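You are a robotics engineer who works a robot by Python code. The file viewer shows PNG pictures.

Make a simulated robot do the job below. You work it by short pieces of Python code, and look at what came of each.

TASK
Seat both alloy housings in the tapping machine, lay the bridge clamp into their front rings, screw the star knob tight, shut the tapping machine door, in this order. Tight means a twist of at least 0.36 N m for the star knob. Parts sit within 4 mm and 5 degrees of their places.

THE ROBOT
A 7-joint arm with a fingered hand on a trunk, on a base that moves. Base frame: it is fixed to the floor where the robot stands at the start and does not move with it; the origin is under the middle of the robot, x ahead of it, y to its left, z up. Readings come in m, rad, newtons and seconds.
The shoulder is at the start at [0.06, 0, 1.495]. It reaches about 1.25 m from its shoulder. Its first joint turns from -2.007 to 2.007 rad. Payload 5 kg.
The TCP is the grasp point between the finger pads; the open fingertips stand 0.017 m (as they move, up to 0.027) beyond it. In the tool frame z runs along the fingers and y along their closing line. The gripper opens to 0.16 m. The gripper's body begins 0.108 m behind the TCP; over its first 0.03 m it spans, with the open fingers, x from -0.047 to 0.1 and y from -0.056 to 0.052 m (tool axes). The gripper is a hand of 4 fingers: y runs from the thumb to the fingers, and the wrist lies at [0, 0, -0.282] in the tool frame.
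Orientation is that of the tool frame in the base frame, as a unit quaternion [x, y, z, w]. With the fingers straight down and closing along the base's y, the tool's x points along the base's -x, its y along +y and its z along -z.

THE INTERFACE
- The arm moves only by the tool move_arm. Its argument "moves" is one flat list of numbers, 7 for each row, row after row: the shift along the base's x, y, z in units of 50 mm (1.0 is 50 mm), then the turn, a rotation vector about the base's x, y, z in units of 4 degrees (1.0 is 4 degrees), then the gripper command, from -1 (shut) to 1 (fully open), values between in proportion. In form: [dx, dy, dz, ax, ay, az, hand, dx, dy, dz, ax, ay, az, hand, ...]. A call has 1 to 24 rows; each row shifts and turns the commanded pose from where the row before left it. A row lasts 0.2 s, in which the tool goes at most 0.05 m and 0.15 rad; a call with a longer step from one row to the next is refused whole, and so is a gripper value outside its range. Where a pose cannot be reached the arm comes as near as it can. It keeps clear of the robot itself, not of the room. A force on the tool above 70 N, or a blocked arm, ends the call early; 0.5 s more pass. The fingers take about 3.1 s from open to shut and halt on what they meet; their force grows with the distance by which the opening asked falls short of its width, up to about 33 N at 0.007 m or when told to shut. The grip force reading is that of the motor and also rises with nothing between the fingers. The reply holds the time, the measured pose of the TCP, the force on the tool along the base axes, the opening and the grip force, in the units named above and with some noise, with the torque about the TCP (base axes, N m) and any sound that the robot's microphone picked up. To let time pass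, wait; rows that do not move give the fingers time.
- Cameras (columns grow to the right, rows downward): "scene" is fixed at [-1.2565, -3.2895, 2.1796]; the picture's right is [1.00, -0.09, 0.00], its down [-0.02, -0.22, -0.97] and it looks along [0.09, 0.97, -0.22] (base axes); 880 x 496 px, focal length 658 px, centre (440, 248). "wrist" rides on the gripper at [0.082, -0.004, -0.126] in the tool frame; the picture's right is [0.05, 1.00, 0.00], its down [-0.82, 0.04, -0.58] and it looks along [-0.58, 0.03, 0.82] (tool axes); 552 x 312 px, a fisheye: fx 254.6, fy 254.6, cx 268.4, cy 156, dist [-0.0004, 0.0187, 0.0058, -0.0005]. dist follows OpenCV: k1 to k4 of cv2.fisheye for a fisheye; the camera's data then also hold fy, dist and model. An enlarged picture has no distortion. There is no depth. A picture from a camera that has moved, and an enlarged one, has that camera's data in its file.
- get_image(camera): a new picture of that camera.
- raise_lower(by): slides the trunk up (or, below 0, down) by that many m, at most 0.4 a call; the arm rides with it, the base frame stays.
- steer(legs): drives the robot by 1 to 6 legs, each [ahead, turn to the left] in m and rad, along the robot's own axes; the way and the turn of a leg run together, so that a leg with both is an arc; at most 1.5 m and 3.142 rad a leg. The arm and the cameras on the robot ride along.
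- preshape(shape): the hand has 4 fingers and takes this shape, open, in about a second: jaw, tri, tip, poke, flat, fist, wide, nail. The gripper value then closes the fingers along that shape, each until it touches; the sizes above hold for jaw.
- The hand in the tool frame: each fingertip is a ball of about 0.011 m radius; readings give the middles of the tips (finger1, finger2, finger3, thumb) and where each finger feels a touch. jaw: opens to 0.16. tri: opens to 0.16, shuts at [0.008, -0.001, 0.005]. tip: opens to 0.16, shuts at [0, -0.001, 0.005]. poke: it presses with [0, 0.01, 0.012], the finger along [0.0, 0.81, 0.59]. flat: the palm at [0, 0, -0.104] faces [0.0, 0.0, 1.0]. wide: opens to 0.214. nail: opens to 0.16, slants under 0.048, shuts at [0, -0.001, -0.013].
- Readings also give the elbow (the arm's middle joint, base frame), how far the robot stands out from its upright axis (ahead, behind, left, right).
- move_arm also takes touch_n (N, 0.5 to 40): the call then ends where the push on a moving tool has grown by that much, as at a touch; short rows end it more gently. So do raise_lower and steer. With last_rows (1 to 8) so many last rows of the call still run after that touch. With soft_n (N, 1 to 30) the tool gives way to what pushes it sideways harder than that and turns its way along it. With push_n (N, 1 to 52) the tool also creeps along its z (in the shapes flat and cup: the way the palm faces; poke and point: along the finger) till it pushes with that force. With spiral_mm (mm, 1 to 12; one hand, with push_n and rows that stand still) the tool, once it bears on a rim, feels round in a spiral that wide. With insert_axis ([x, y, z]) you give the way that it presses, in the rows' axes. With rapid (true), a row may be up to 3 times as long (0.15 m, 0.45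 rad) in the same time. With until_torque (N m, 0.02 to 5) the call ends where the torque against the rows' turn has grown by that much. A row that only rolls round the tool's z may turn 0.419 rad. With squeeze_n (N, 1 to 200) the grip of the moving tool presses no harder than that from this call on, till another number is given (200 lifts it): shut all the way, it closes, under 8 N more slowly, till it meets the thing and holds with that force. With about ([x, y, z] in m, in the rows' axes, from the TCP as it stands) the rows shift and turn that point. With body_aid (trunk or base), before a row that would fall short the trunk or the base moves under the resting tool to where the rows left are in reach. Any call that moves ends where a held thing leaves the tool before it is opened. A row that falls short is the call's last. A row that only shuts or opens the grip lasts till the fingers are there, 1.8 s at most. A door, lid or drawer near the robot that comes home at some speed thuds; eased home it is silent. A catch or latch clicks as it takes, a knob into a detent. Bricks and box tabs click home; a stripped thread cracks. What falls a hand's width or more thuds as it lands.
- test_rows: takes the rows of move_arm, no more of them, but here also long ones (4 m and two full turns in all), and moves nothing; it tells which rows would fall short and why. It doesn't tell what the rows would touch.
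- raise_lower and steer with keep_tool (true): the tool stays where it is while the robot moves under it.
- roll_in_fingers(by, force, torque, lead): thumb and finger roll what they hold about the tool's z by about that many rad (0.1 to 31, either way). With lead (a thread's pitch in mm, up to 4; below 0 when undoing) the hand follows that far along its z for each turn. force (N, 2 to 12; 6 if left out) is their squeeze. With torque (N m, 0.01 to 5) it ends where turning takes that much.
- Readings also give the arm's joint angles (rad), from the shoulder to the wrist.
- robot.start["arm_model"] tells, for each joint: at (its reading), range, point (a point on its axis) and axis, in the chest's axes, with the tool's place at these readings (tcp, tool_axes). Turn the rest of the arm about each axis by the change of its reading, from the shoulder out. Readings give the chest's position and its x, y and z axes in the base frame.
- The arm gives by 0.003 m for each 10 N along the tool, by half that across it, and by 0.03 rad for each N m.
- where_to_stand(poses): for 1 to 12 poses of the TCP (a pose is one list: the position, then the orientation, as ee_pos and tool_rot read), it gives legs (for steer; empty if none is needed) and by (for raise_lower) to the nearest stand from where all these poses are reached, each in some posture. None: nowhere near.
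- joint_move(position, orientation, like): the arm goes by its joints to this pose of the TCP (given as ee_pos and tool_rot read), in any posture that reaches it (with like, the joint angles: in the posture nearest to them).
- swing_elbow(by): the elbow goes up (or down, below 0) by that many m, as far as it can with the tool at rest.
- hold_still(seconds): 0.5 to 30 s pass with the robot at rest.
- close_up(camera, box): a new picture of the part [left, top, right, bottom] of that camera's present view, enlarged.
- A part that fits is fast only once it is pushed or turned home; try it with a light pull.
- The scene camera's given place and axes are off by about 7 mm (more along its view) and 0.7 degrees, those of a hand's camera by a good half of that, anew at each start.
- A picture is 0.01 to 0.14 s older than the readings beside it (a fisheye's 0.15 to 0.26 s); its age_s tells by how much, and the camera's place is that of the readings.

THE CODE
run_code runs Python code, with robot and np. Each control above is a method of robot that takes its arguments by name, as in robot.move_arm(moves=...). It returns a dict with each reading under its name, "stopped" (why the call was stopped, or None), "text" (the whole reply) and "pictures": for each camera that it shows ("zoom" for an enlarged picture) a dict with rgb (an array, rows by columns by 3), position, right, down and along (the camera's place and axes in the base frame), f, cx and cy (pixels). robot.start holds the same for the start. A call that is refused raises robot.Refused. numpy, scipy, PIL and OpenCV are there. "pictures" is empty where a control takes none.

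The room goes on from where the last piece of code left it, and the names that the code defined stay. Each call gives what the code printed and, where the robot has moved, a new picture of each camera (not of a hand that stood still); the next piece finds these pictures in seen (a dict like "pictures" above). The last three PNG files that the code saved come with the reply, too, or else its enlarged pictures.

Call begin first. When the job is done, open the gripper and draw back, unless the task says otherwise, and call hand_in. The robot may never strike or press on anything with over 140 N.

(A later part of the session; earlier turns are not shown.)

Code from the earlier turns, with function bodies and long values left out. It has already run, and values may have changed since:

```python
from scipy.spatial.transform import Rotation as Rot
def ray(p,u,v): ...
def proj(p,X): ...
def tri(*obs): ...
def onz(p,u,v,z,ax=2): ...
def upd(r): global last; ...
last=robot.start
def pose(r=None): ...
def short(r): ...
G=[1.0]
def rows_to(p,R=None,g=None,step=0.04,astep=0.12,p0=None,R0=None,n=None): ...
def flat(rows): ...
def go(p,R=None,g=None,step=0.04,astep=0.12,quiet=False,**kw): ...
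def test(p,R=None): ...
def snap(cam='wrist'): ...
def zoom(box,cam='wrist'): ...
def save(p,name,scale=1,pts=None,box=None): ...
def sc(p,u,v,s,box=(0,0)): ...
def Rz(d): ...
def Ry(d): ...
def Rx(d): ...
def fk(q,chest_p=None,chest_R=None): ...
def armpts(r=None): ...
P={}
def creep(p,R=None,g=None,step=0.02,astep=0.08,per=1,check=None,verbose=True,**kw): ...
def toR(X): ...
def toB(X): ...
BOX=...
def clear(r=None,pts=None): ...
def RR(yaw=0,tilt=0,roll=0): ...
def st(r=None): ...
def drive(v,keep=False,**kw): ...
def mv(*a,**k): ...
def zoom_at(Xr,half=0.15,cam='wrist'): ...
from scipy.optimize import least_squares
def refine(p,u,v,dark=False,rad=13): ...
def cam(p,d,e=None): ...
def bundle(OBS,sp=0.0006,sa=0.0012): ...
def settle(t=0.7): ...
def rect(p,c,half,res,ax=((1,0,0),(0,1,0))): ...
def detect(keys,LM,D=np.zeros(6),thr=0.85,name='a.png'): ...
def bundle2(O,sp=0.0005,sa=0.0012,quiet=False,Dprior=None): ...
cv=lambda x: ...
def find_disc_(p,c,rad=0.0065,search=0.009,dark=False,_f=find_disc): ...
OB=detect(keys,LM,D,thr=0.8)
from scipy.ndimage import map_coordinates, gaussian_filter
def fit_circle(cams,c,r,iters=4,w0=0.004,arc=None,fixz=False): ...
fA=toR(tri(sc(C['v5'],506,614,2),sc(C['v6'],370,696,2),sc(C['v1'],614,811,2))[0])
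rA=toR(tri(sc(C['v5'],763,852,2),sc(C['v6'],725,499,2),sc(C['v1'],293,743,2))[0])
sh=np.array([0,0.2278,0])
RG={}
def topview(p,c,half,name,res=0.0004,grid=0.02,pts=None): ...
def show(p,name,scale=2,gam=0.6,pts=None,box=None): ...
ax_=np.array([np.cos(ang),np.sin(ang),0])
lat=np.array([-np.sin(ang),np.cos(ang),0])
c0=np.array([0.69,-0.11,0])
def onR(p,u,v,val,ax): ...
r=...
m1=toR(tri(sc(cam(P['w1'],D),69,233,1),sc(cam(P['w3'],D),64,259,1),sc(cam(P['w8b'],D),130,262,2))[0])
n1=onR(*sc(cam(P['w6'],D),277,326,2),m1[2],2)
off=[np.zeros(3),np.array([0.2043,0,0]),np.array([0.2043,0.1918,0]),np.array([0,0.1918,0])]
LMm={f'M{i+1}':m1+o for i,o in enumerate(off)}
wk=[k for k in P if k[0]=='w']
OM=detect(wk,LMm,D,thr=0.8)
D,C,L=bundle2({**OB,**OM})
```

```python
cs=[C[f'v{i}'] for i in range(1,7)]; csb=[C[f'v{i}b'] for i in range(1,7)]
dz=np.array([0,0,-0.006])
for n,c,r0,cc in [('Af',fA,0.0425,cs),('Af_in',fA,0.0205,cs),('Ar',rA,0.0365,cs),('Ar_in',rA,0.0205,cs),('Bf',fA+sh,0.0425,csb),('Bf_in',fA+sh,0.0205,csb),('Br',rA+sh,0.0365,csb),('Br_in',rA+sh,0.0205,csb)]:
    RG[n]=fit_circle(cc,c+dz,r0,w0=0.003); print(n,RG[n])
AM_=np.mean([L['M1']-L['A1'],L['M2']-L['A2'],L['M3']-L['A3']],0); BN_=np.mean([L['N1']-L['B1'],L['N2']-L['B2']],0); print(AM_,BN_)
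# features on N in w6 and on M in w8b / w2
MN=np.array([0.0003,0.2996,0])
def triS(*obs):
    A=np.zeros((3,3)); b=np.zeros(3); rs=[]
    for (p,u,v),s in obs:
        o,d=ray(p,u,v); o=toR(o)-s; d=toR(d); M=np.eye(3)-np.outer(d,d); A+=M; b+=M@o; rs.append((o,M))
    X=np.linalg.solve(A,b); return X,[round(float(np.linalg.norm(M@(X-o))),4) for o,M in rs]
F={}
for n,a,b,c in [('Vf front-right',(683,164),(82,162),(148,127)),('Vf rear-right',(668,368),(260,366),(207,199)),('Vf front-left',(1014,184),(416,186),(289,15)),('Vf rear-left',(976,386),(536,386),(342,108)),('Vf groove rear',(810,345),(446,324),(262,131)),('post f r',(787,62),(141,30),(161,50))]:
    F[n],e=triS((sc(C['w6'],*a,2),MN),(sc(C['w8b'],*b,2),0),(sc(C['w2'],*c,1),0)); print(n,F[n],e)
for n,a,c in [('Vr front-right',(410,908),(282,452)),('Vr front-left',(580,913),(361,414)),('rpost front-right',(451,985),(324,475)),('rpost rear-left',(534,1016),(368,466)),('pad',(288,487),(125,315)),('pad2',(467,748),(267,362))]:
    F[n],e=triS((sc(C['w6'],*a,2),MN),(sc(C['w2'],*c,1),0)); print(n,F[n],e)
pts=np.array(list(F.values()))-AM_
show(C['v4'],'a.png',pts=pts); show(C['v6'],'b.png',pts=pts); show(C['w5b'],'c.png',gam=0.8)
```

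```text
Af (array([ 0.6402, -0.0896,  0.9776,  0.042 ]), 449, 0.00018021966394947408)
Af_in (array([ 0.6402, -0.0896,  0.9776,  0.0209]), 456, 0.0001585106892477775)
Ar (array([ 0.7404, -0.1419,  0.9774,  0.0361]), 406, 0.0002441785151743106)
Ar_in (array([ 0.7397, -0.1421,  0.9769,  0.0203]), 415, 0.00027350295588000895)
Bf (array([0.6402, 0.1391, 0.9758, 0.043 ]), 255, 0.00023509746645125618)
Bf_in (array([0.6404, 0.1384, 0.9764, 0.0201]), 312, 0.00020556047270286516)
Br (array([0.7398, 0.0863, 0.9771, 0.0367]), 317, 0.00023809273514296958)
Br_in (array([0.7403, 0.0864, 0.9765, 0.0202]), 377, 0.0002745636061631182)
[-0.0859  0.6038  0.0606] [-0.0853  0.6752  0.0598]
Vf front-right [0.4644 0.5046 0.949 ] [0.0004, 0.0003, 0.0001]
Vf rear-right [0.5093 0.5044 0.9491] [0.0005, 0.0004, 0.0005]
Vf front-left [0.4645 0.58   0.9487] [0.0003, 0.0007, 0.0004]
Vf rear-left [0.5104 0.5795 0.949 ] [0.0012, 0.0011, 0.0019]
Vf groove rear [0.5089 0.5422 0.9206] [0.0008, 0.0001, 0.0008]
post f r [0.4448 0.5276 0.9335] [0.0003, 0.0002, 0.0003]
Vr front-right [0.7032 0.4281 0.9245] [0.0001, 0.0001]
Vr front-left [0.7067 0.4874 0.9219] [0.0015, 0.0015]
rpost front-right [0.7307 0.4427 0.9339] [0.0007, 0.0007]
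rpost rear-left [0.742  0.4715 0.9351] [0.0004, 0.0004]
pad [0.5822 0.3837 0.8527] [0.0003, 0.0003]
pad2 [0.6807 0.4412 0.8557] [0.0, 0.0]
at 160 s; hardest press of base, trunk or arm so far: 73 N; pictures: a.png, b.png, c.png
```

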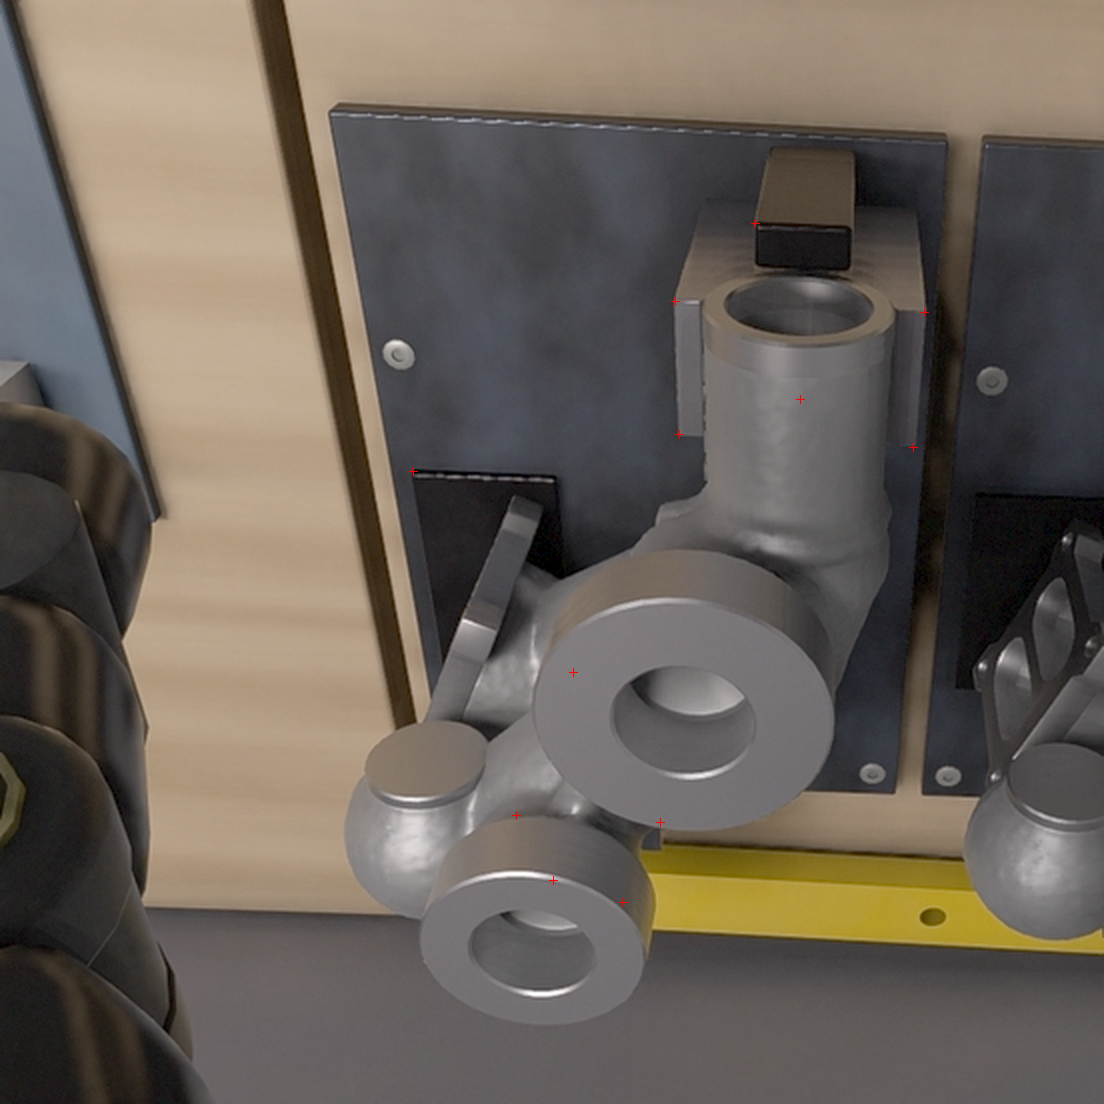

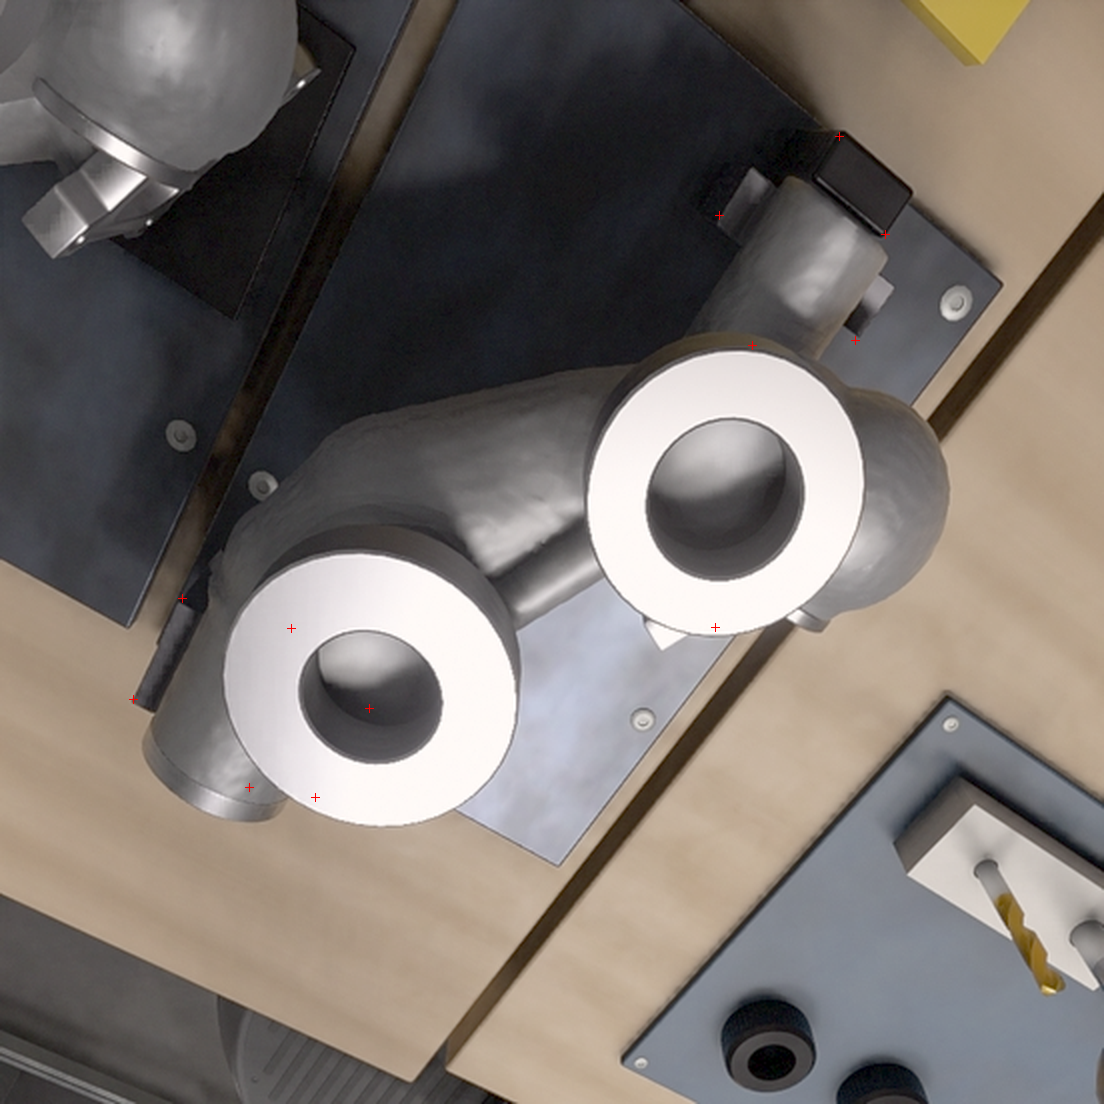

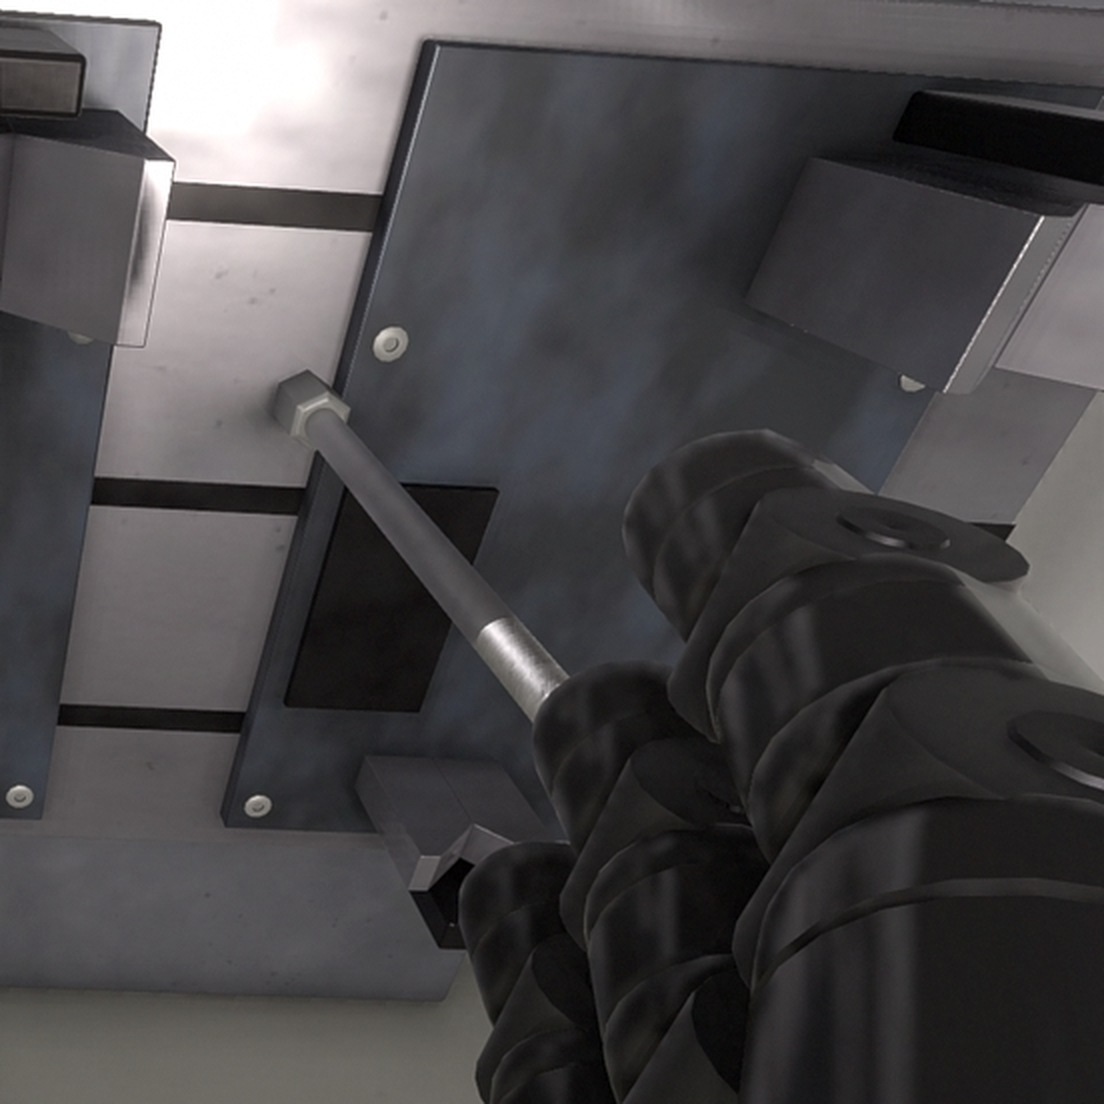

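```python
r=mv([0.46,0.80,1.14],RR(0))
if r:
    r=drive(0.29); settle(); P['s1']=zoom_at([0.556,0.66,1.03],0.07); P['s1b']=zoom_at([0.60,0.66,0.88],0.16)
    r=drive(0.10)
    r=mv([0.36,0.56,1.12],RR(-42))
if r: r=mv([0.12,0.72,1.12],RR(-42))
if r:
    r=upd(robot.raise_lower(by=0.2,keep_tool=True)); st(r)
    r=drive(-0.47)
show(P['s1'],'a.png',gam=0.8)
```

```text
t=162.6 room=[0.4608 0.7978 1.1415] ypr=[ 0.1 -0.2  0.2] F=[-0.7  0.2 -0.6] M=[-0.03 -0.    0.  ] open=0.1599 gf=0.0 q=[0.286, 0.243, -0.904, 1.627, 0.195, 1.363, -1.211] elb=[0.031 0.622 1.474] base=[-0.041  0.43 ],90.1 sh=0.9959 clr=(0.053, 'fore', 'door') stop=None
t=163.9 room=[0.4621 0.6572 1.1407] ypr=[-0.  -0.2  0.2] F=[0.4 0.6 0.3] M=[-0.06  0.    0.01] open=0.1599 gf=0.0 q=[0.288, 0.243, -0.904, 1.625, 0.197, 1.363, -1.211] elb=[0.034 0.488 1.472] base=[-0.04   0.297],90.1 sh=0.9961 clr=(0.052, 'fore', 'door') stop=None
t=166.4 room=[0.4627 0.4604 1.1429] ypr=[ 0.1 -0.2  0.2] F=[ 0.1 -0.8 -0.2] M=[0.02 0.   0.03] open=0.1599 gf=0.0 q=[0.288, 0.243, -0.904, 1.625, 0.197, 1.363, -1.211] elb=[0.031 0.289 1.474] base=[-0.04   0.096],90.5 sh=0.9957 clr=(0.052, 'fore', 'door') stop=None
t=170.6 room=[0.3591 0.5596 1.1185] ypr=[-42.2  -0.3  -0. ] F=[ 0.1 -0.3  0.3] M=[ 0.06  0.03 -0.01] open=0.1599 gf=0.0 q=[-0.024, 0.215, -0.949, 1.71, 0.176, 1.309, -0.216] elb=[-0.007  0.291  1.48 ] base=[-0.04   0.096],90.5 sh=0.996 clr=(0.084, 'fore', 'door') stop=None
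t=174.8 room=[0.1195 0.722  1.1223] ypr=[-42.    0.2   0.1] F=[-0.6 -0.4 -0.7] M=[ 0.   -0.07  0.  ] open=0.1599 gf=0.1 q=[-0.386, 0.229, -0.798, 1.662, 0.173, 1.321, 0.297] elb=[-0.065  0.303  1.477] base=[-0.04   0.096],90.5 sh=0.9963 clr=(0.173, 'wrist', 'door') stop=None
t=178.3 room=[0.1201 0.7216 1.1221] ypr=[-42.    0.2   0.1] F=[0.9 0.1 0.1] M=[-0.04  0.02 -0.05] open=0.1599 gf=0.0 q=[-0.328, 0.403, -0.752, 1.927, 0.344, 0.941, 0.148] elb=[-0.085  0.379  1.642] base=[-0.04   0.096],90.5 sh=1.1952 clr=(0.173, 'wrist', 'door') stop=None
t=181.5 room=[0.1208 0.1656 1.1212] ypr=[-41.6   0.4  -0. ] F=[-0.   0.3 -0.3] M=[-0.04 -0.02  0.  ] open=0.1599 gf=0.0 q=[-0.328, 0.403, -0.754, 1.927, 0.344, 0.941, 0.148] elb=[-0.084 -0.18   1.642] base=[-0.032 -0.458],90.5 sh=1.1944 clr=(0.131, 'wrist', 'railR') stop=None
at 182 s; hardest press of base, trunk or arm so far: 73 N; pictures: scene, wrist, a.png
```

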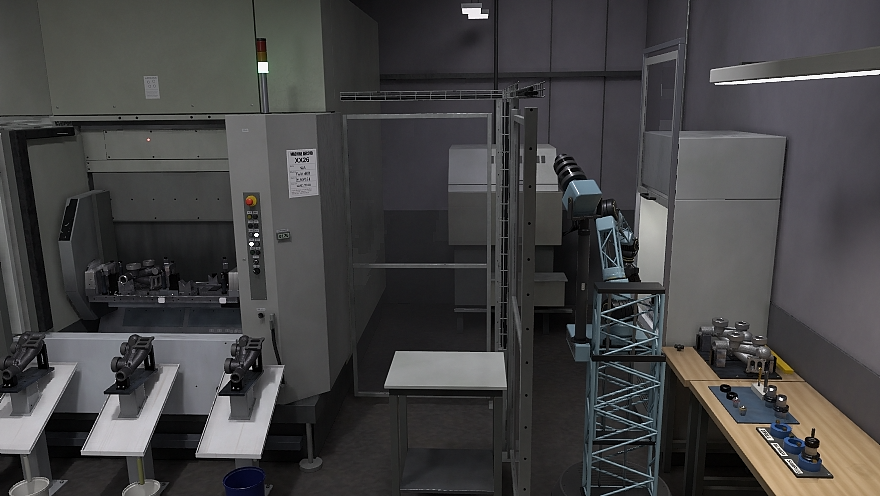

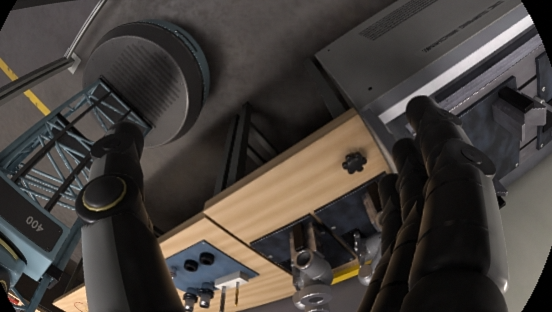

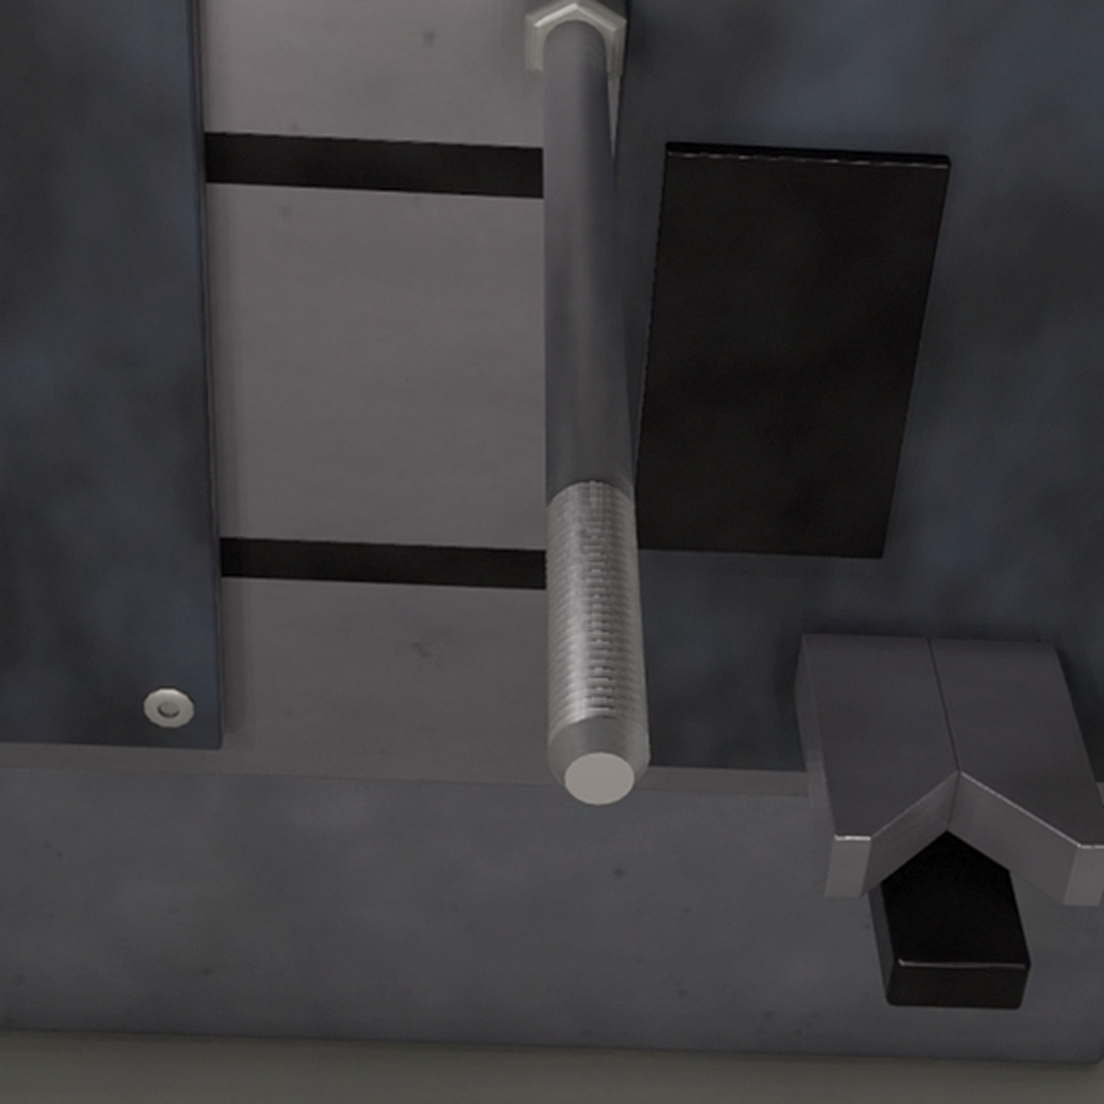

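```python
r=upd(robot.swing_elbow(by=0.05)); st(r)
GA=c0+0.005*ax_+0.006*lat+[0,0,0.896]; print(GA)
r=mv([0.20,0.06,1.12],RR(-42))
if r: r=mv([0.36,-0.04,1.12],RR(-42))
if r: r=mv([GA[0],GA[1],1.06],RR(-42),g=0.42)
settle(); print(last['fingertips'])
```

```text
t=182.4 room=[0.1211 0.1643 1.1225] ypr=[-41.6   0.3   0. ] F=[-0.1 -0.7  0.7] M=[ 0.04 -0.01  0.02] open=0.1599 gf=0.0 q=[-0.248, 0.377, -0.649, 1.927, 0.288, 0.927, 0.199] elb=[-0.065 -0.187  1.649] base=[-0.032 -0.457],90.5 sh=1.1949 clr=(0.131, 'wrist', 'railR') stop=None
   > out of reach, approached as far as the arm can: row 1
[ 0.6977 -0.1089  0.896 ]
t=184.5 room=[0.1976 0.0591 1.1206] ypr=[-42.2   0.3   0.1] F=[-0.3  0.4  0.2] M=[-0.03  0.01  0.01] open=0.1599 gf=0.0 q=[-0.14, 0.253, -0.707, 2.101, 0.223, 0.857, 0.049] elb=[-0.032 -0.238  1.671] base=[-0.032 -0.457],90.5 sh=1.1949 clr=(0.115, 'wrist', 'railR') stop=None
t=187.3 room=[ 0.361  -0.0376  1.1196] ypr=[-42.1  -0.2  -0.1] F=[-0.2  0.1 -0.7] M=[-0.   -0.04 -0.02] open=0.1599 gf=0.1 q=[0.201, 0.311, -0.75, 2.046, 0.269, 0.883, -0.354] elb=[ 0.028 -0.223  1.662] base=[-0.032 -0.458],90.5 sh=1.196 clr=(0.162, 'wrist', 'railR') stop=None
t=191.8 room=[ 0.698  -0.1107  1.0596] ypr=[-42.1  -0.2  -0.2] F=[-0.2  0.5 -0.2] M=[-0.01 -0.06 -0.07] open=0.1126 gf=0.1 q=[0.841, 0.824, -0.621, 1.358, 0.49, 1.115, -0.778] elb=[ 0.267 -0.153  1.51 ] base=[-0.032 -0.458],90.5 sh=1.1965 clr=(0.197, 'wrist', 'wall') stop=None
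[[0.0298, 0.0675, 0.0069], [0.0003, 0.0669, 0.0061], [-0.0298, 0.0669, 0.0074], [-0.0001, -0.0686, 0.0044]]
at 193 s; hardest press of base, trunk or arm so far: 73 N; pictures: scene, wrist
```

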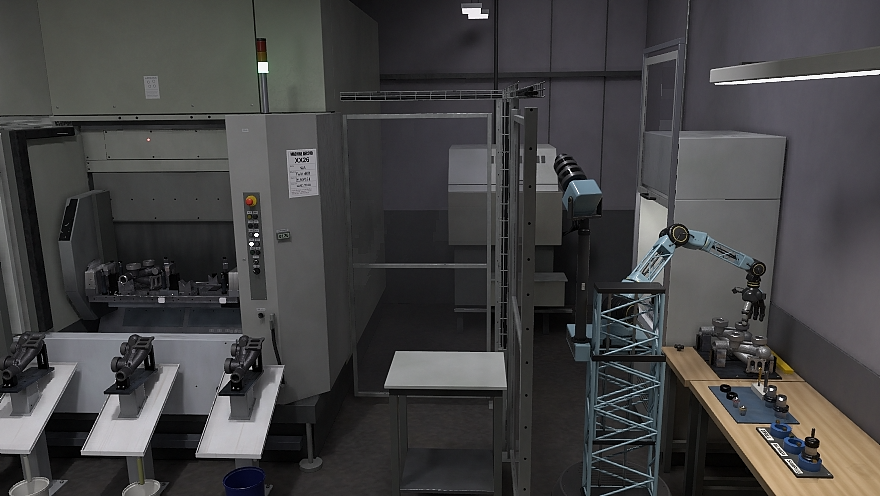

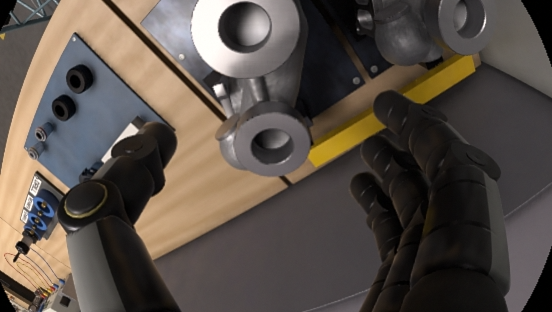

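```python
r=mv([GA[0],GA[1],0.99],RR(-42),touch_n=6,step=0.02)
if r: r=mv(GA,RR(-42),touch_n=6,step=0.01,per=5)
settle(); st(); print(last['fingertips'])
Zs=zoom([700,290,790,385],'scene')
```

```text
t=196.3 room=[ 0.6983 -0.1074  0.9907] ypr=[-42.2   0.1   0.2] F=[0.1 0.2 0.2] M=[-0.01  0.01  0.02] open=0.1126 gf=0.0 q=[0.855, 0.888, -0.586, 1.395, 0.536, 1.016, -0.806] elb=[ 0.287 -0.141  1.483] base=[-0.032 -0.458],90.5 sh=1.1955 clr=(0.197, 'wrist', 'wall') stop=None
t=201.0 room=[ 0.698  -0.1092  0.8944] ypr=[-41.6   0.2   0.2] F=[ 0.2  0.4 -0.2] M=[ 0.01 -0.02 -0.01] open=0.1126 gf=0.0 q=[0.883, 0.998, -0.539, 1.407, 0.59, 0.899, -0.852] elb=[ 0.318 -0.134  1.434] base=[-0.032 -0.458],90.5 sh=1.1951 clr=(0.165, 'wrist', 'bench') stop=None
t=201.7 room=[ 0.698  -0.1091  0.8948] ypr=[-41.6   0.2   0.2] F=[ 0.3 -0.4  0.5] M=[-0.01 -0.02  0.01] open=0.1126 gf=0.1 q=[0.881, 0.997, -0.539, 1.407, 0.59, 0.899, -0.852] elb=[ 0.314 -0.132  1.435] base=[-0.032 -0.458],90.5 sh=1.1951 clr=(0.166, 'wrist', 'bench') stop=None
   > mean force: [0.0, -0.38, 0.17]
[[0.0298, 0.0675, 0.0069], [0.0003, 0.0669, 0.0061], [-0.0298, 0.0669, 0.0074], [-0.0001, -0.0686, 0.0044]]
at 202 s; hardest press of base, trunk or arm so far: 73 N; pictures: scene, wrist, 311_zoom.png
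```

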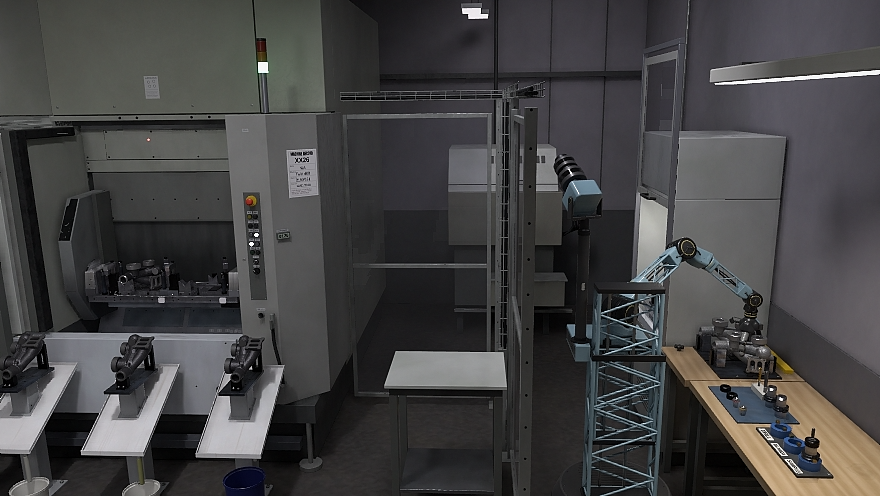

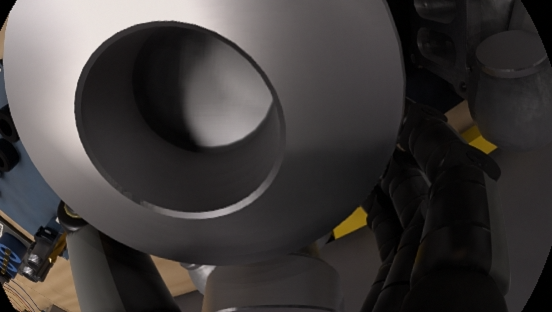

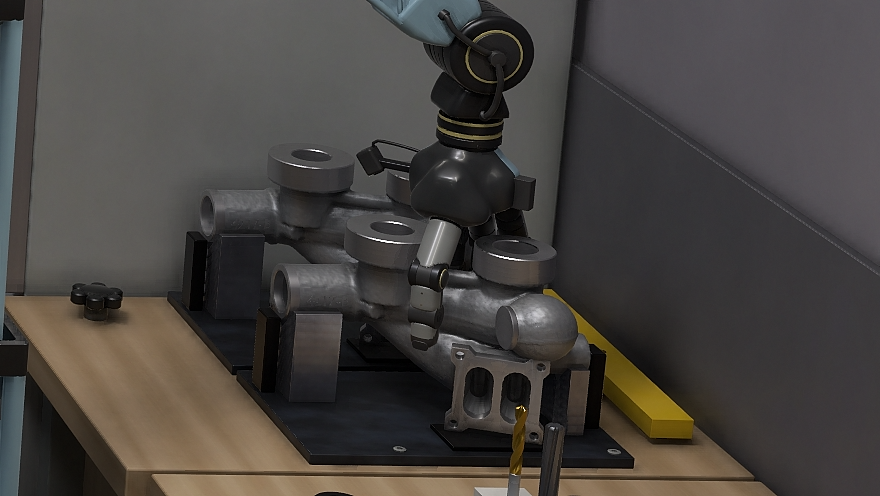

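```python
P['gA0']=snap(); poseA0=pose()
def grip(g,n=1,**kw):
    G[0]=g
    r=upd(robot.move_arm(moves=[0,0,0,0,0,0,g]*n,**kw)); st(r); print(r['fingertips']); return r
r=grip(-1,3,squeeze_n=8)
settle(); st(); print(last['fingertips'])
```

```text
t=205.5 room=[ 0.6983 -0.1088  0.8944] ypr=[-41.5  -0.    0.3] F=[ 1.1  0.8 -0.2] M=[-0.05  0.    0.  ] open=0.0536 gf=8.6 q=[0.881, 0.998, -0.539, 1.407, 0.59, 0.899, -0.852] elb=[ 0.312 -0.135  1.434] base=[-0.032 -0.458],90.5 sh=1.1951 clr=(0.165, 'wrist', 'bench') stop=None
   > mean force: [0.43, 0.4, 0.11]
   > touch: [[0.0314, 0.0296, 0.0059], [-0.0002, 0.0293, 0.0065], [-0.0281, 0.0274, 0.0062], [0.0021, -0.0277, 0.0037]]
[[0.0297, 0.0392, 0.0061], [0.0002, 0.0379, 0.0063], [-0.0291, 0.0367, 0.0062], [-0.0001, -0.0384, 0.0038]]
t=206.2 room=[ 0.6983 -0.1088  0.8945] ypr=[-41.5   0.    0.1] F=[2.  1.6 0.4] M=[-0.04  0.03  0.02] open=0.0533 gf=8.8 q=[0.881, 0.998, -0.539, 1.405, 0.588, 0.899, -0.852] elb=[ 0.317 -0.131  1.434] base=[-0.032 -0.458],90.5 sh=1.1951 clr=(0.166, 'wrist', 'bench') stop=None
   > mean force: [0.91, 0.68, 0.06]
   > touch: [[0.0311, 0.0295, 0.0056], [0.0, 0.0291, 0.0063], [-0.0292, 0.0266, 0.0067], [0.0018, -0.0283, 0.0042]]
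[[0.0297, 0.0392, 0.0061], [0.0002, 0.0379, 0.0063], [-0.0291, 0.0367, 0.0062], [-0.0001, -0.0384, 0.0038]]
at 206 s; hardest press of base, trunk or arm so far: 73 N; pictures: scene, wrist
```

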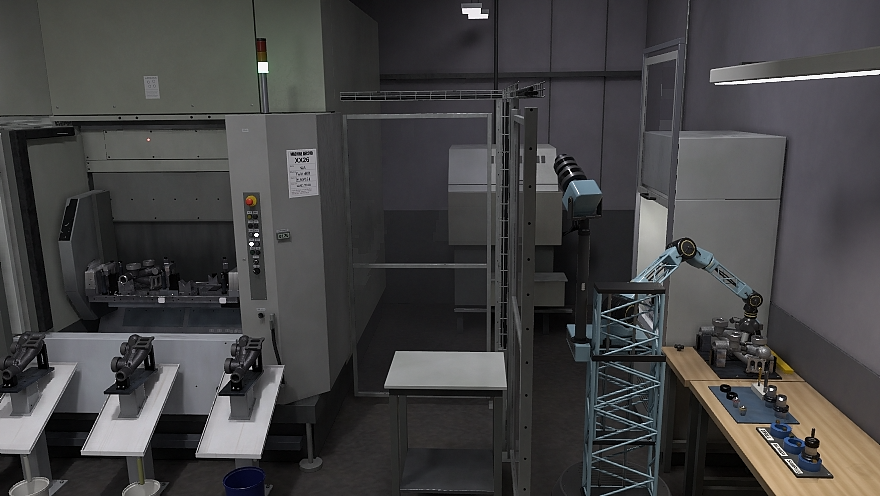

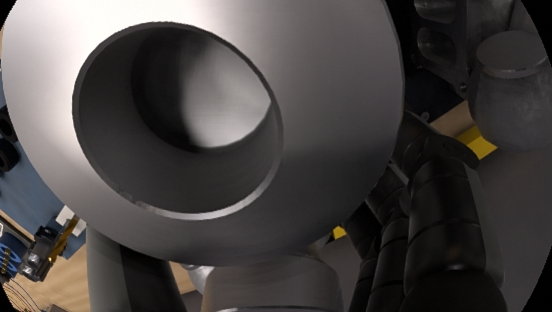

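```python
r=grip(-1,3,squeeze_n=200)
settle(); st(); P['gA1']=snap(); poseA1=pose()
p0=toR(pose()[0])
r=mv(p0+[0,0,0.02],None,step=0.004,per=5)
settle(1.0); st(); print(last['fingertips']); P['gA2']=snap()
Zs=zoom([700,290,790,385],'scene')
```

```text
t=207.4 room=[ 0.6982 -0.1089  0.8943] ypr=[-41.5  -0.    0.3] F=[ 3.  -0.  -0.7] M=[-0.01 -0.07  0.04] open=0.0513 gf=33.4 q=[0.881, 0.997, -0.539, 1.408, 0.588, 0.897, -0.853] elb=[ 0.316 -0.134  1.436] base=[-0.032 -0.458],90.5 sh=1.1951 clr=(0.166, 'wrist', 'bench') stop=None
   > mean force: [1.06, 0.55, 0.07]
   > touch: [[0.0316, 0.0301, 0.0059], [0.0004, 0.0288, 0.0063], [-0.029, 0.0264, 0.0058], [0.0012, -0.0286, 0.0038]]
[[0.0299, 0.038, 0.0063], [0.0006, 0.0368, 0.006], [-0.0301, 0.0348, 0.0057], [0.0001, -0.0376, 0.004]]
t=208.1 room=[ 0.6982 -0.1089  0.8943] ypr=[-41.5  -0.    0.3] F=[2.2 0.4 0.5] M=[-0.02 -0.04  0.06] open=0.0513 gf=32.9 q=[0.881, 0.997, -0.539, 1.408, 0.588, 0.897, -0.853] elb=[ 0.316 -0.134  1.436] base=[-0.032 -0.458],90.5 sh=1.1951 clr=(0.166, 'wrist', 'bench') stop=None
   > mean force: [2.28, 0.2, 0.09]
   > touch: [[0.0318, 0.03, 0.0059], [-0.0004, 0.0282, 0.006], [-0.0287, 0.027, 0.0065], [0.0007, -0.0276, 0.0036]]
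t=210.1 room=[ 0.6994 -0.1092  0.9148] ypr=[-41.6   0.1  -0. ] F=[ -0.1  -0.3 -14.2] M=[ 0.07 -0.13  0.02] open=0.0511 gf=33.2 q=[0.874, 0.97, -0.55, 1.41, 0.571, 0.925, -0.841] elb=[ 0.306 -0.138  1.448] base=[-0.032 -0.458],90.5 sh=1.1938 clr=(0.186, 'wrist', 'bench') stop=None
   > touch: [[0.0309, 0.03, 0.0069], [0.0004, 0.0292, 0.0059], [-0.0293, 0.0273, 0.0064], [0.0014, -0.0281, 0.0042]]
t=211.1 room=[ 0.6996 -0.1092  0.9143] ypr=[-41.6   0.1  -0. ] F=[  0.   -0.1 -14.5] M=[ 0.07 -0.11 -0.01] open=0.0511 gf=33.0 q=[0.876, 0.97, -0.548, 1.41, 0.571, 0.925, -0.841] elb=[ 0.311 -0.135  1.444] base=[-0.032 -0.458],90.5 sh=1.1938 clr=(0.185, 'wrist', 'bench') stop=None
   > mean force: [-0.1, -0.14, -14.61]
   > touch: [[0.0313, 0.0303, 0.0061], [0.0009, 0.0294, 0.0057], [-0.0296, 0.0265, 0.0059], [0.0017, -0.0278, 0.0038]]
[[0.0299, 0.038, 0.0063], [-0.0004, 0.0362, 0.0059], [-0.0304, 0.0341, 0.0065], [0.0001, -0.0376, 0.004]]
at 211 s; hardest press of base, trunk or arm so far: 73 N; pictures: scene, wrist, 325_zoom.png
```

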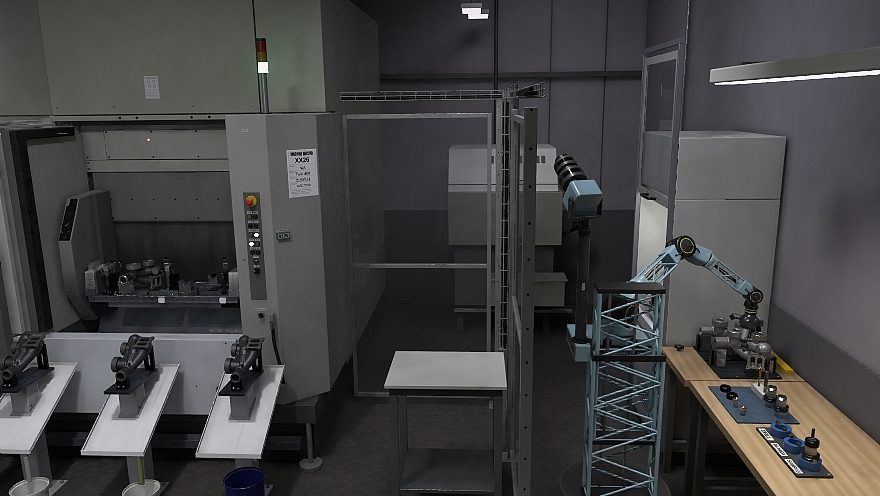

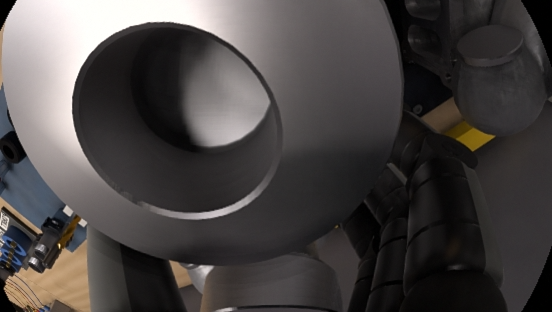

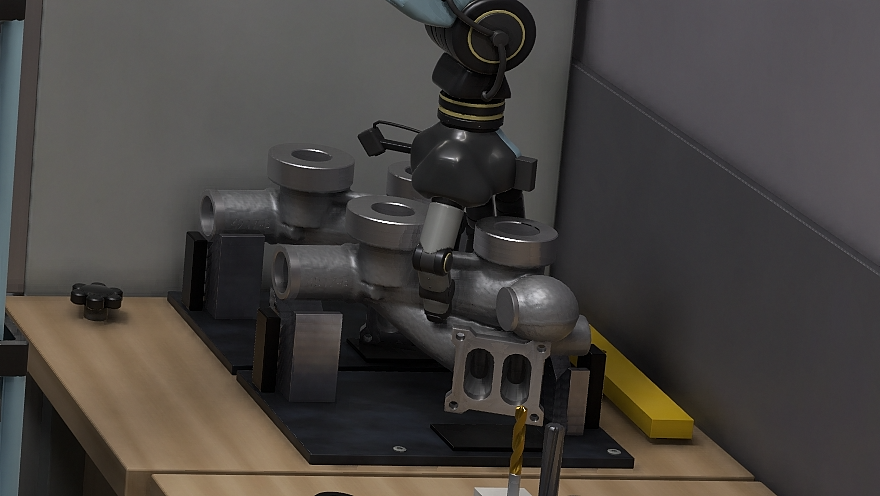

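```python
def ring_pose(img,ref,x0,radii=(0.0209,0.042),iters=4,w0=0.002):
    """front ring centre + tilt, as if the camera stood at ref's pose"""
    p=cam(ref,D); g=gaussian_filter(img['rgb'].astype(float).mean(2),0.7); x=np.r_[x0,0,0].astype(float)
    th=np.linspace(0,2*np.pi,120,endpoint=False)
    for it in range(iters):
        w=max(w0/1.8**it,0.0004); ts=np.linspace(-w,w,41); ob=[]; Rm=Rot.from_rotvec([x[3],x[4],0])
        for r0 in radii:
            X=np.stack([(r0+ts[None])*np.cos(th)[:,None],(r0+ts[None])*np.sin(th)[:,None],np.zeros((len(th),len(ts)))],-1).reshape(-1,3)
            uv=proj(p,toB(Rm.apply(X)+x[:3])).reshape(len(th),len(ts),2)
            I=map_coordinates(g,[uv[...,1],uv[...,0]],order=1,cval=np.nan); dI=np.abs(np.gradient(I,axis=1))/(ts[1]-ts[0])*0.001
            for i in range(len(th)):
                if np.isnan(dI[i]).any(): continue
                j=dI[i].argmax()
                if 0<j<len(ts)-1 and dI[i,j]>15: ob.append((*ray(p,*uv[i,j]),r0))
        O=toR(np.array([o[0] for o in ob])); Dd=toR(np.array([o[1] for o in ob])); R0=np.array([o[2] for o in ob])
        def res(y):
            n=Rot.from_rotvec([y[3],y[4],0]).apply([0,0,1]); Q=O+Dd*(((y[:3]-O)@n)/(Dd@n))[:,None]
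            return np.linalg.norm(Q-y[:3],axis=1)-R0
        s=least_squares(res,x,loss='cauchy',f_scale=0.0002,x_scale=[.001,.001,.001,.02,.02]); x=s.x
    return x[:3].round(4),np.degrees(x[3:]).round(2),len(ob),round(float(np.median(np.abs(s.fun))),5)
fA=RG['Af'][0][:3]
print(ring_pose(P['gA0'],P['gA0'],fA))
for k in ['gA1','gA2']: print(k,ring_pose(P[k],P['gA1'],fA))
p0=toR(pose()[0])
r=mv([p0[0],p0[1],1.10],None,step=0.015,per=6)
settle(1.0); st(); P['gA3']=snap(); print(ring_pose(P['gA3'],P['gA1'],fA))
```

```text
(array([ 0.639 , -0.0895,  0.9779]), array([0.06, 0.16]), 181, 7e-05)
gA1 (array([ 0.641 , -0.0905,  0.9765]), array([ 0.14, -0.01]), 166, 6e-05)
gA2 (array([ 0.6408, -0.0909,  0.9761]), array([0.42, 0.08]), 170, 6e-05)
t=215.2 room=[ 0.6965 -0.1088  1.1002] ypr=[-41.6   0.3   0. ] F=[ -0.4  -0.7 -14.7] M=[ 0.1  -0.11 -0.01] open=0.0509 gf=32.8 q=[0.824, 0.789, -0.654, 1.33, 0.487, 1.185, -0.78] elb=[ 0.258 -0.161  1.524] base=[-0.032 -0.458],90.5 sh=1.194 clr=(0.198, 'wrist', 'wall') stop=None
   > touch: [[0.031, 0.0303, 0.006], [-0.0001, 0.0292, 0.0057], [-0.0289, 0.0268, 0.0061], [0.0006, -0.0286, 0.0047]]
t=216.2 room=[ 0.6963 -0.1085  1.1002] ypr=[-41.6   0.2  -0.1] F=[  0.8  -0.3 -14.9] M=[ 0.06 -0.11  0.01] open=0.0509 gf=32.7 q=[0.824, 0.789, -0.654, 1.33, 0.487, 1.185, -0.78] elb=[ 0.256 -0.154  1.52 ] base=[-0.032 -0.458],90.5 sh=1.1941 clr=(0.198, 'wrist', 'wall') stop=None
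   > mean force: [-0.15, -0.01, -14.74]
   > touch: [[0.0313, 0.0306, 0.006], [-0.0005, 0.0289, 0.0055], [-0.029, 0.0269, 0.006], [0.0009, -0.028, 0.0035]]
(array([ 0.6405, -0.091 ,  0.9756]), array([ 0.57, -0.29]), 174, 6e-05)
at 216 s; hardest press of base, trunk or arm so far: 73 N; pictures: scene, wrist
```

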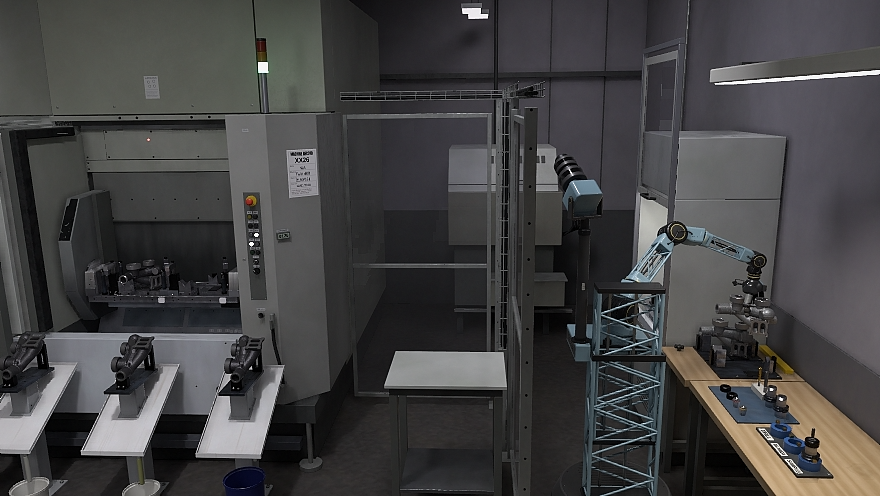

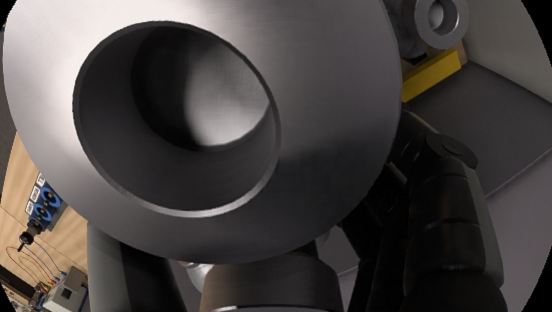

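```python
settle(4.0); P['gA4']=snap(); print(ring_pose(P['gA4'],P['gA1'],fA)); st()
```

```text
(array([ 0.6397, -0.0907,  0.9752]), array([ 0.33, -0.71]), 175, 5e-05)
t=220.2 room=[ 0.6963 -0.1085  1.1002] ypr=[-41.6   0.2  -0.1] F=[ -0.4   0.7 -14.8] M=[ 0.09 -0.1   0.01] open=0.0512 gf=32.8 q=[0.824, 0.789, -0.654, 1.33, 0.487, 1.185, -0.78] elb=[ 0.256 -0.154  1.52 ] base=[-0.032 -0.458],90.5 sh=1.1941 clr=(0.198, 'wrist', 'wall') stop=None
   > mean force: [-0.1, 0.07, -14.67]
   > touch: [[0.0304, 0.0294, 0.0063], [0.0005, 0.0296, 0.0054], [-0.0286, 0.0278, 0.0065], [0.0011, -0.0274, 0.0036]]
at 220 s; hardest press of base, trunk or arm so far: 73 N; pictures: scene, wrist
```

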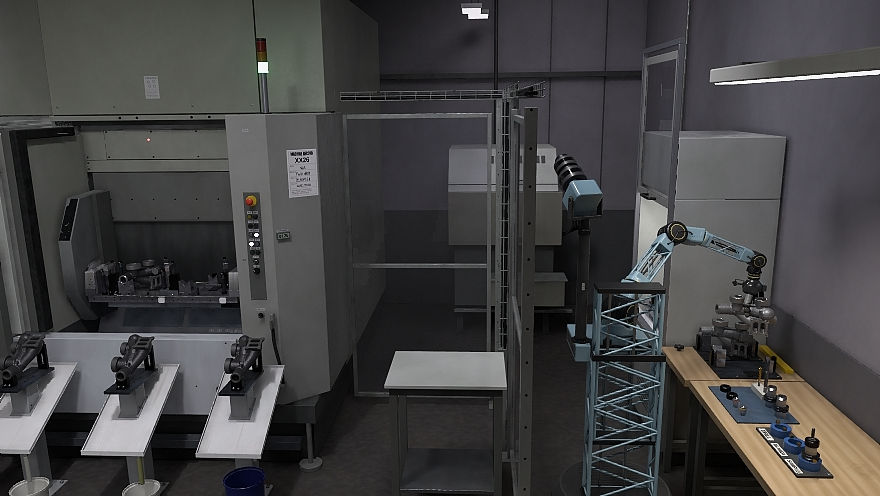

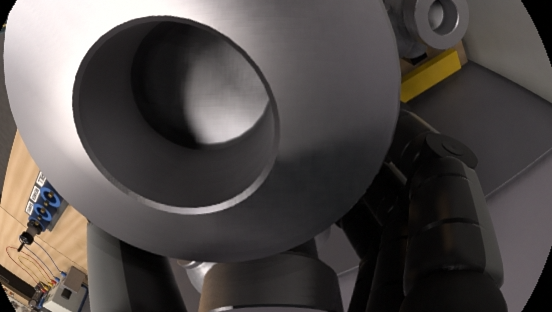

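```python
x=fA.copy()
def slip(ref='gA1',x0=None):
    p=snap(); o=ring_pose(p,P[ref],fA if x0 is None else x0,w0=0.003,iters=5); a=np.r_[o[1],0]
    print('t',last['clock'],'ring',o[0],'about lat',(a@lat).round(2),'about ax',(a@ax_).round(2),o[2:], 'M',toR(last['moment']).round(2),last['fingertips']); return o
for i in range(3):
    settle(1.5); o=slip()
```

```text
t 221.7 ring [ 0.6397 -0.0907  0.9752] about lat -0.33 about ax 0.71 (171, 6e-05) M [ 0.1  -0.12 -0.02] [[0.0299, 0.038, 0.0063], [-0.0004, 0.0362, 0.0059], [-0.0304, 0.0341, 0.0065], [0.0001, -0.0376, 0.004]]
t 223.2 ring [ 0.6397 -0.0907  0.9752] about lat -0.31 about ax 0.7 (170, 5e-05) M [ 0.08 -0.12  0.02] [[0.0299, 0.038, 0.0063], [-0.0004, 0.0362, 0.0059], [-0.0304, 0.0341, 0.0065], [0.0001, -0.0376, 0.004]]
t 224.7 ring [ 0.6397 -0.0907  0.9752] about lat -0.33 about ax 0.68 (169, 5e-05) M [ 0.1 -0.1  0. ] [[0.0299, 0.038, 0.0063], [-0.0004, 0.0362, 0.0059], [-0.0304, 0.0341, 0.0065], [0.0001, -0.0376, 0.004]]
at 225 s; hardest press of base, trunk or arm so far: 73 N; pictures: scene, wrist
```

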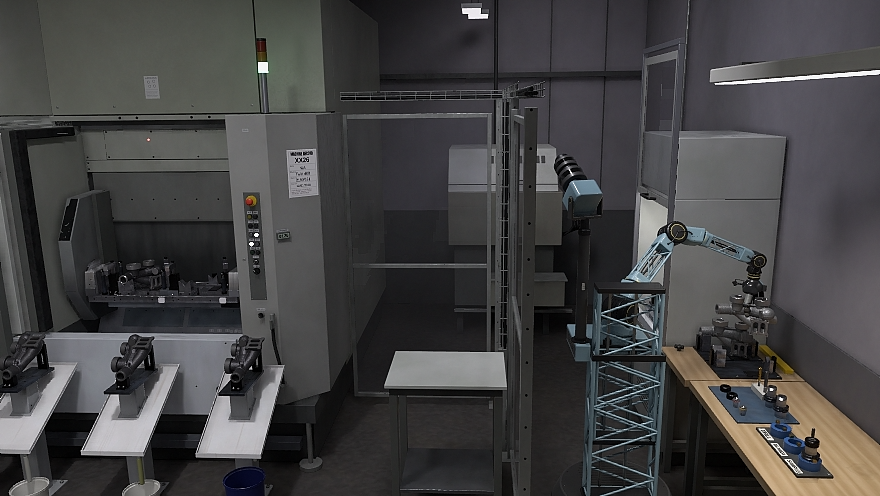

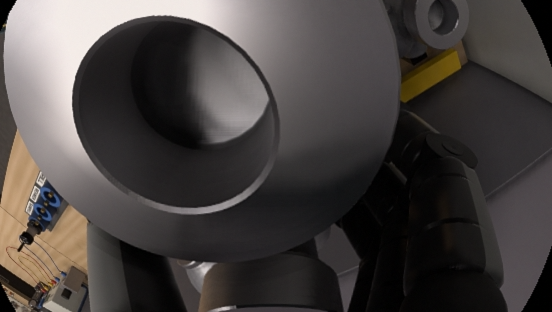

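```python
RA=poseA1[1]
r=mv([0.40,-0.08,1.10],RA,step=0.02,per=8)
if r: r=mv([0.16,0.02,1.10],RA,step=0.02,per=8)
if r: r=mv([0.12,0.17,1.10],RA,step=0.02,per=8)
settle(0.5); o=slip()
r=upd(robot.swing_elbow(by=0.03)); st(r)
```

```text
t=228.7 room=[ 0.4008 -0.0804  1.0987] ypr=[-41.6  -0.1   0.3] F=[  0.1   0.3 -15.8] M=[ 0.08 -0.08  0.  ] open=0.051 gf=33.2 q=[0.321, 0.339, -0.738, 2.061, 0.304, 0.841, -0.496] elb=[ 0.051 -0.223  1.657] base=[-0.032 -0.458],90.5 sh=1.1938 clr=(0.206, 'wrist', 'railR') stop=None
   > touch: [[0.031, 0.0312, 0.0061], [0.0002, 0.0288, 0.0062], [-0.0287, 0.027, 0.0061], [0.001, -0.0274, 0.0042]]
t=232.6 room=[0.1589 0.0207 1.1023] ypr=[-41.6  -0.1   0.3] F=[  0.3   0.1 -14.4] M=[ 0.09 -0.12  0.05] open=0.051 gf=33.0 q=[-0.185, 0.166, -0.677, 2.238, 0.145, 0.775, 0.15] elb=[-0.032 -0.28   1.683] base=[-0.032 -0.458],90.5 sh=1.1964 clr=(0.17, 'wrist', 'railR') stop=None
   > touch: [[0.0309, 0.0302, 0.006], [0.0007, 0.0286, 0.0061], [-0.0287, 0.0271, 0.0069], [0.001, -0.0278, 0.0036]]
t=234.8 room=[0.1205 0.1707 1.0996] ypr=[-41.6  -0.2   0.2] F=[  0.2   0.9 -15. ] M=[ 0.14 -0.13  0.  ] open=0.051 gf=33.2 q=[-0.211, 0.408, -0.6, 1.932, 0.29, 0.885, 0.202] elb=[-0.062 -0.17   1.641] base=[-0.032 -0.458],90.5 sh=1.1964 clr=(0.132, 'wrist', 'railR') stop=None
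   > touch: [[0.0309, 0.0309, 0.0058], [0.0002, 0.0288, 0.0059], [-0.0291, 0.0279, 0.0068], [0.0011, -0.0275, 0.0036]]
t 235.3 ring [ 0.6397 -0.0908  0.9749] about lat -0.28 about ax 0.9 (171, 5e-05) M [ 0.09 -0.13 -0.01] [[0.0299, 0.038, 0.0063], [-0.0004, 0.0362, 0.0059], [-0.0304, 0.0341, 0.0065], [0.0001, -0.0376, 0.004]]
t=236.8 room=[0.1205 0.1706 1.0996] ypr=[-41.6  -0.2   0.2] F=[ -0.3   0.2 -14.3] M=[ 0.07 -0.15 -0.02] open=0.051 gf=32.7 q=[-0.194, 0.403, -0.576, 1.93, 0.278, 0.883, 0.213] elb=[-0.06  -0.169  1.643] base=[-0.032 -0.458],90.5 sh=1.1964 clr=(0.133, 'wrist', 'railR') stop=None
   > touch: [[0.0315, 0.03, 0.0067], [-0.0004, 0.0285, 0.0063], [-0.0292, 0.0271, 0.0057], [0.0004, -0.0281, 0.0043]]
   > out of reach, approached as far as the arm can: row 1
at 237 s; hardest press of base, trunk or arm so far: 73 N; pictures: scene, wrist
```

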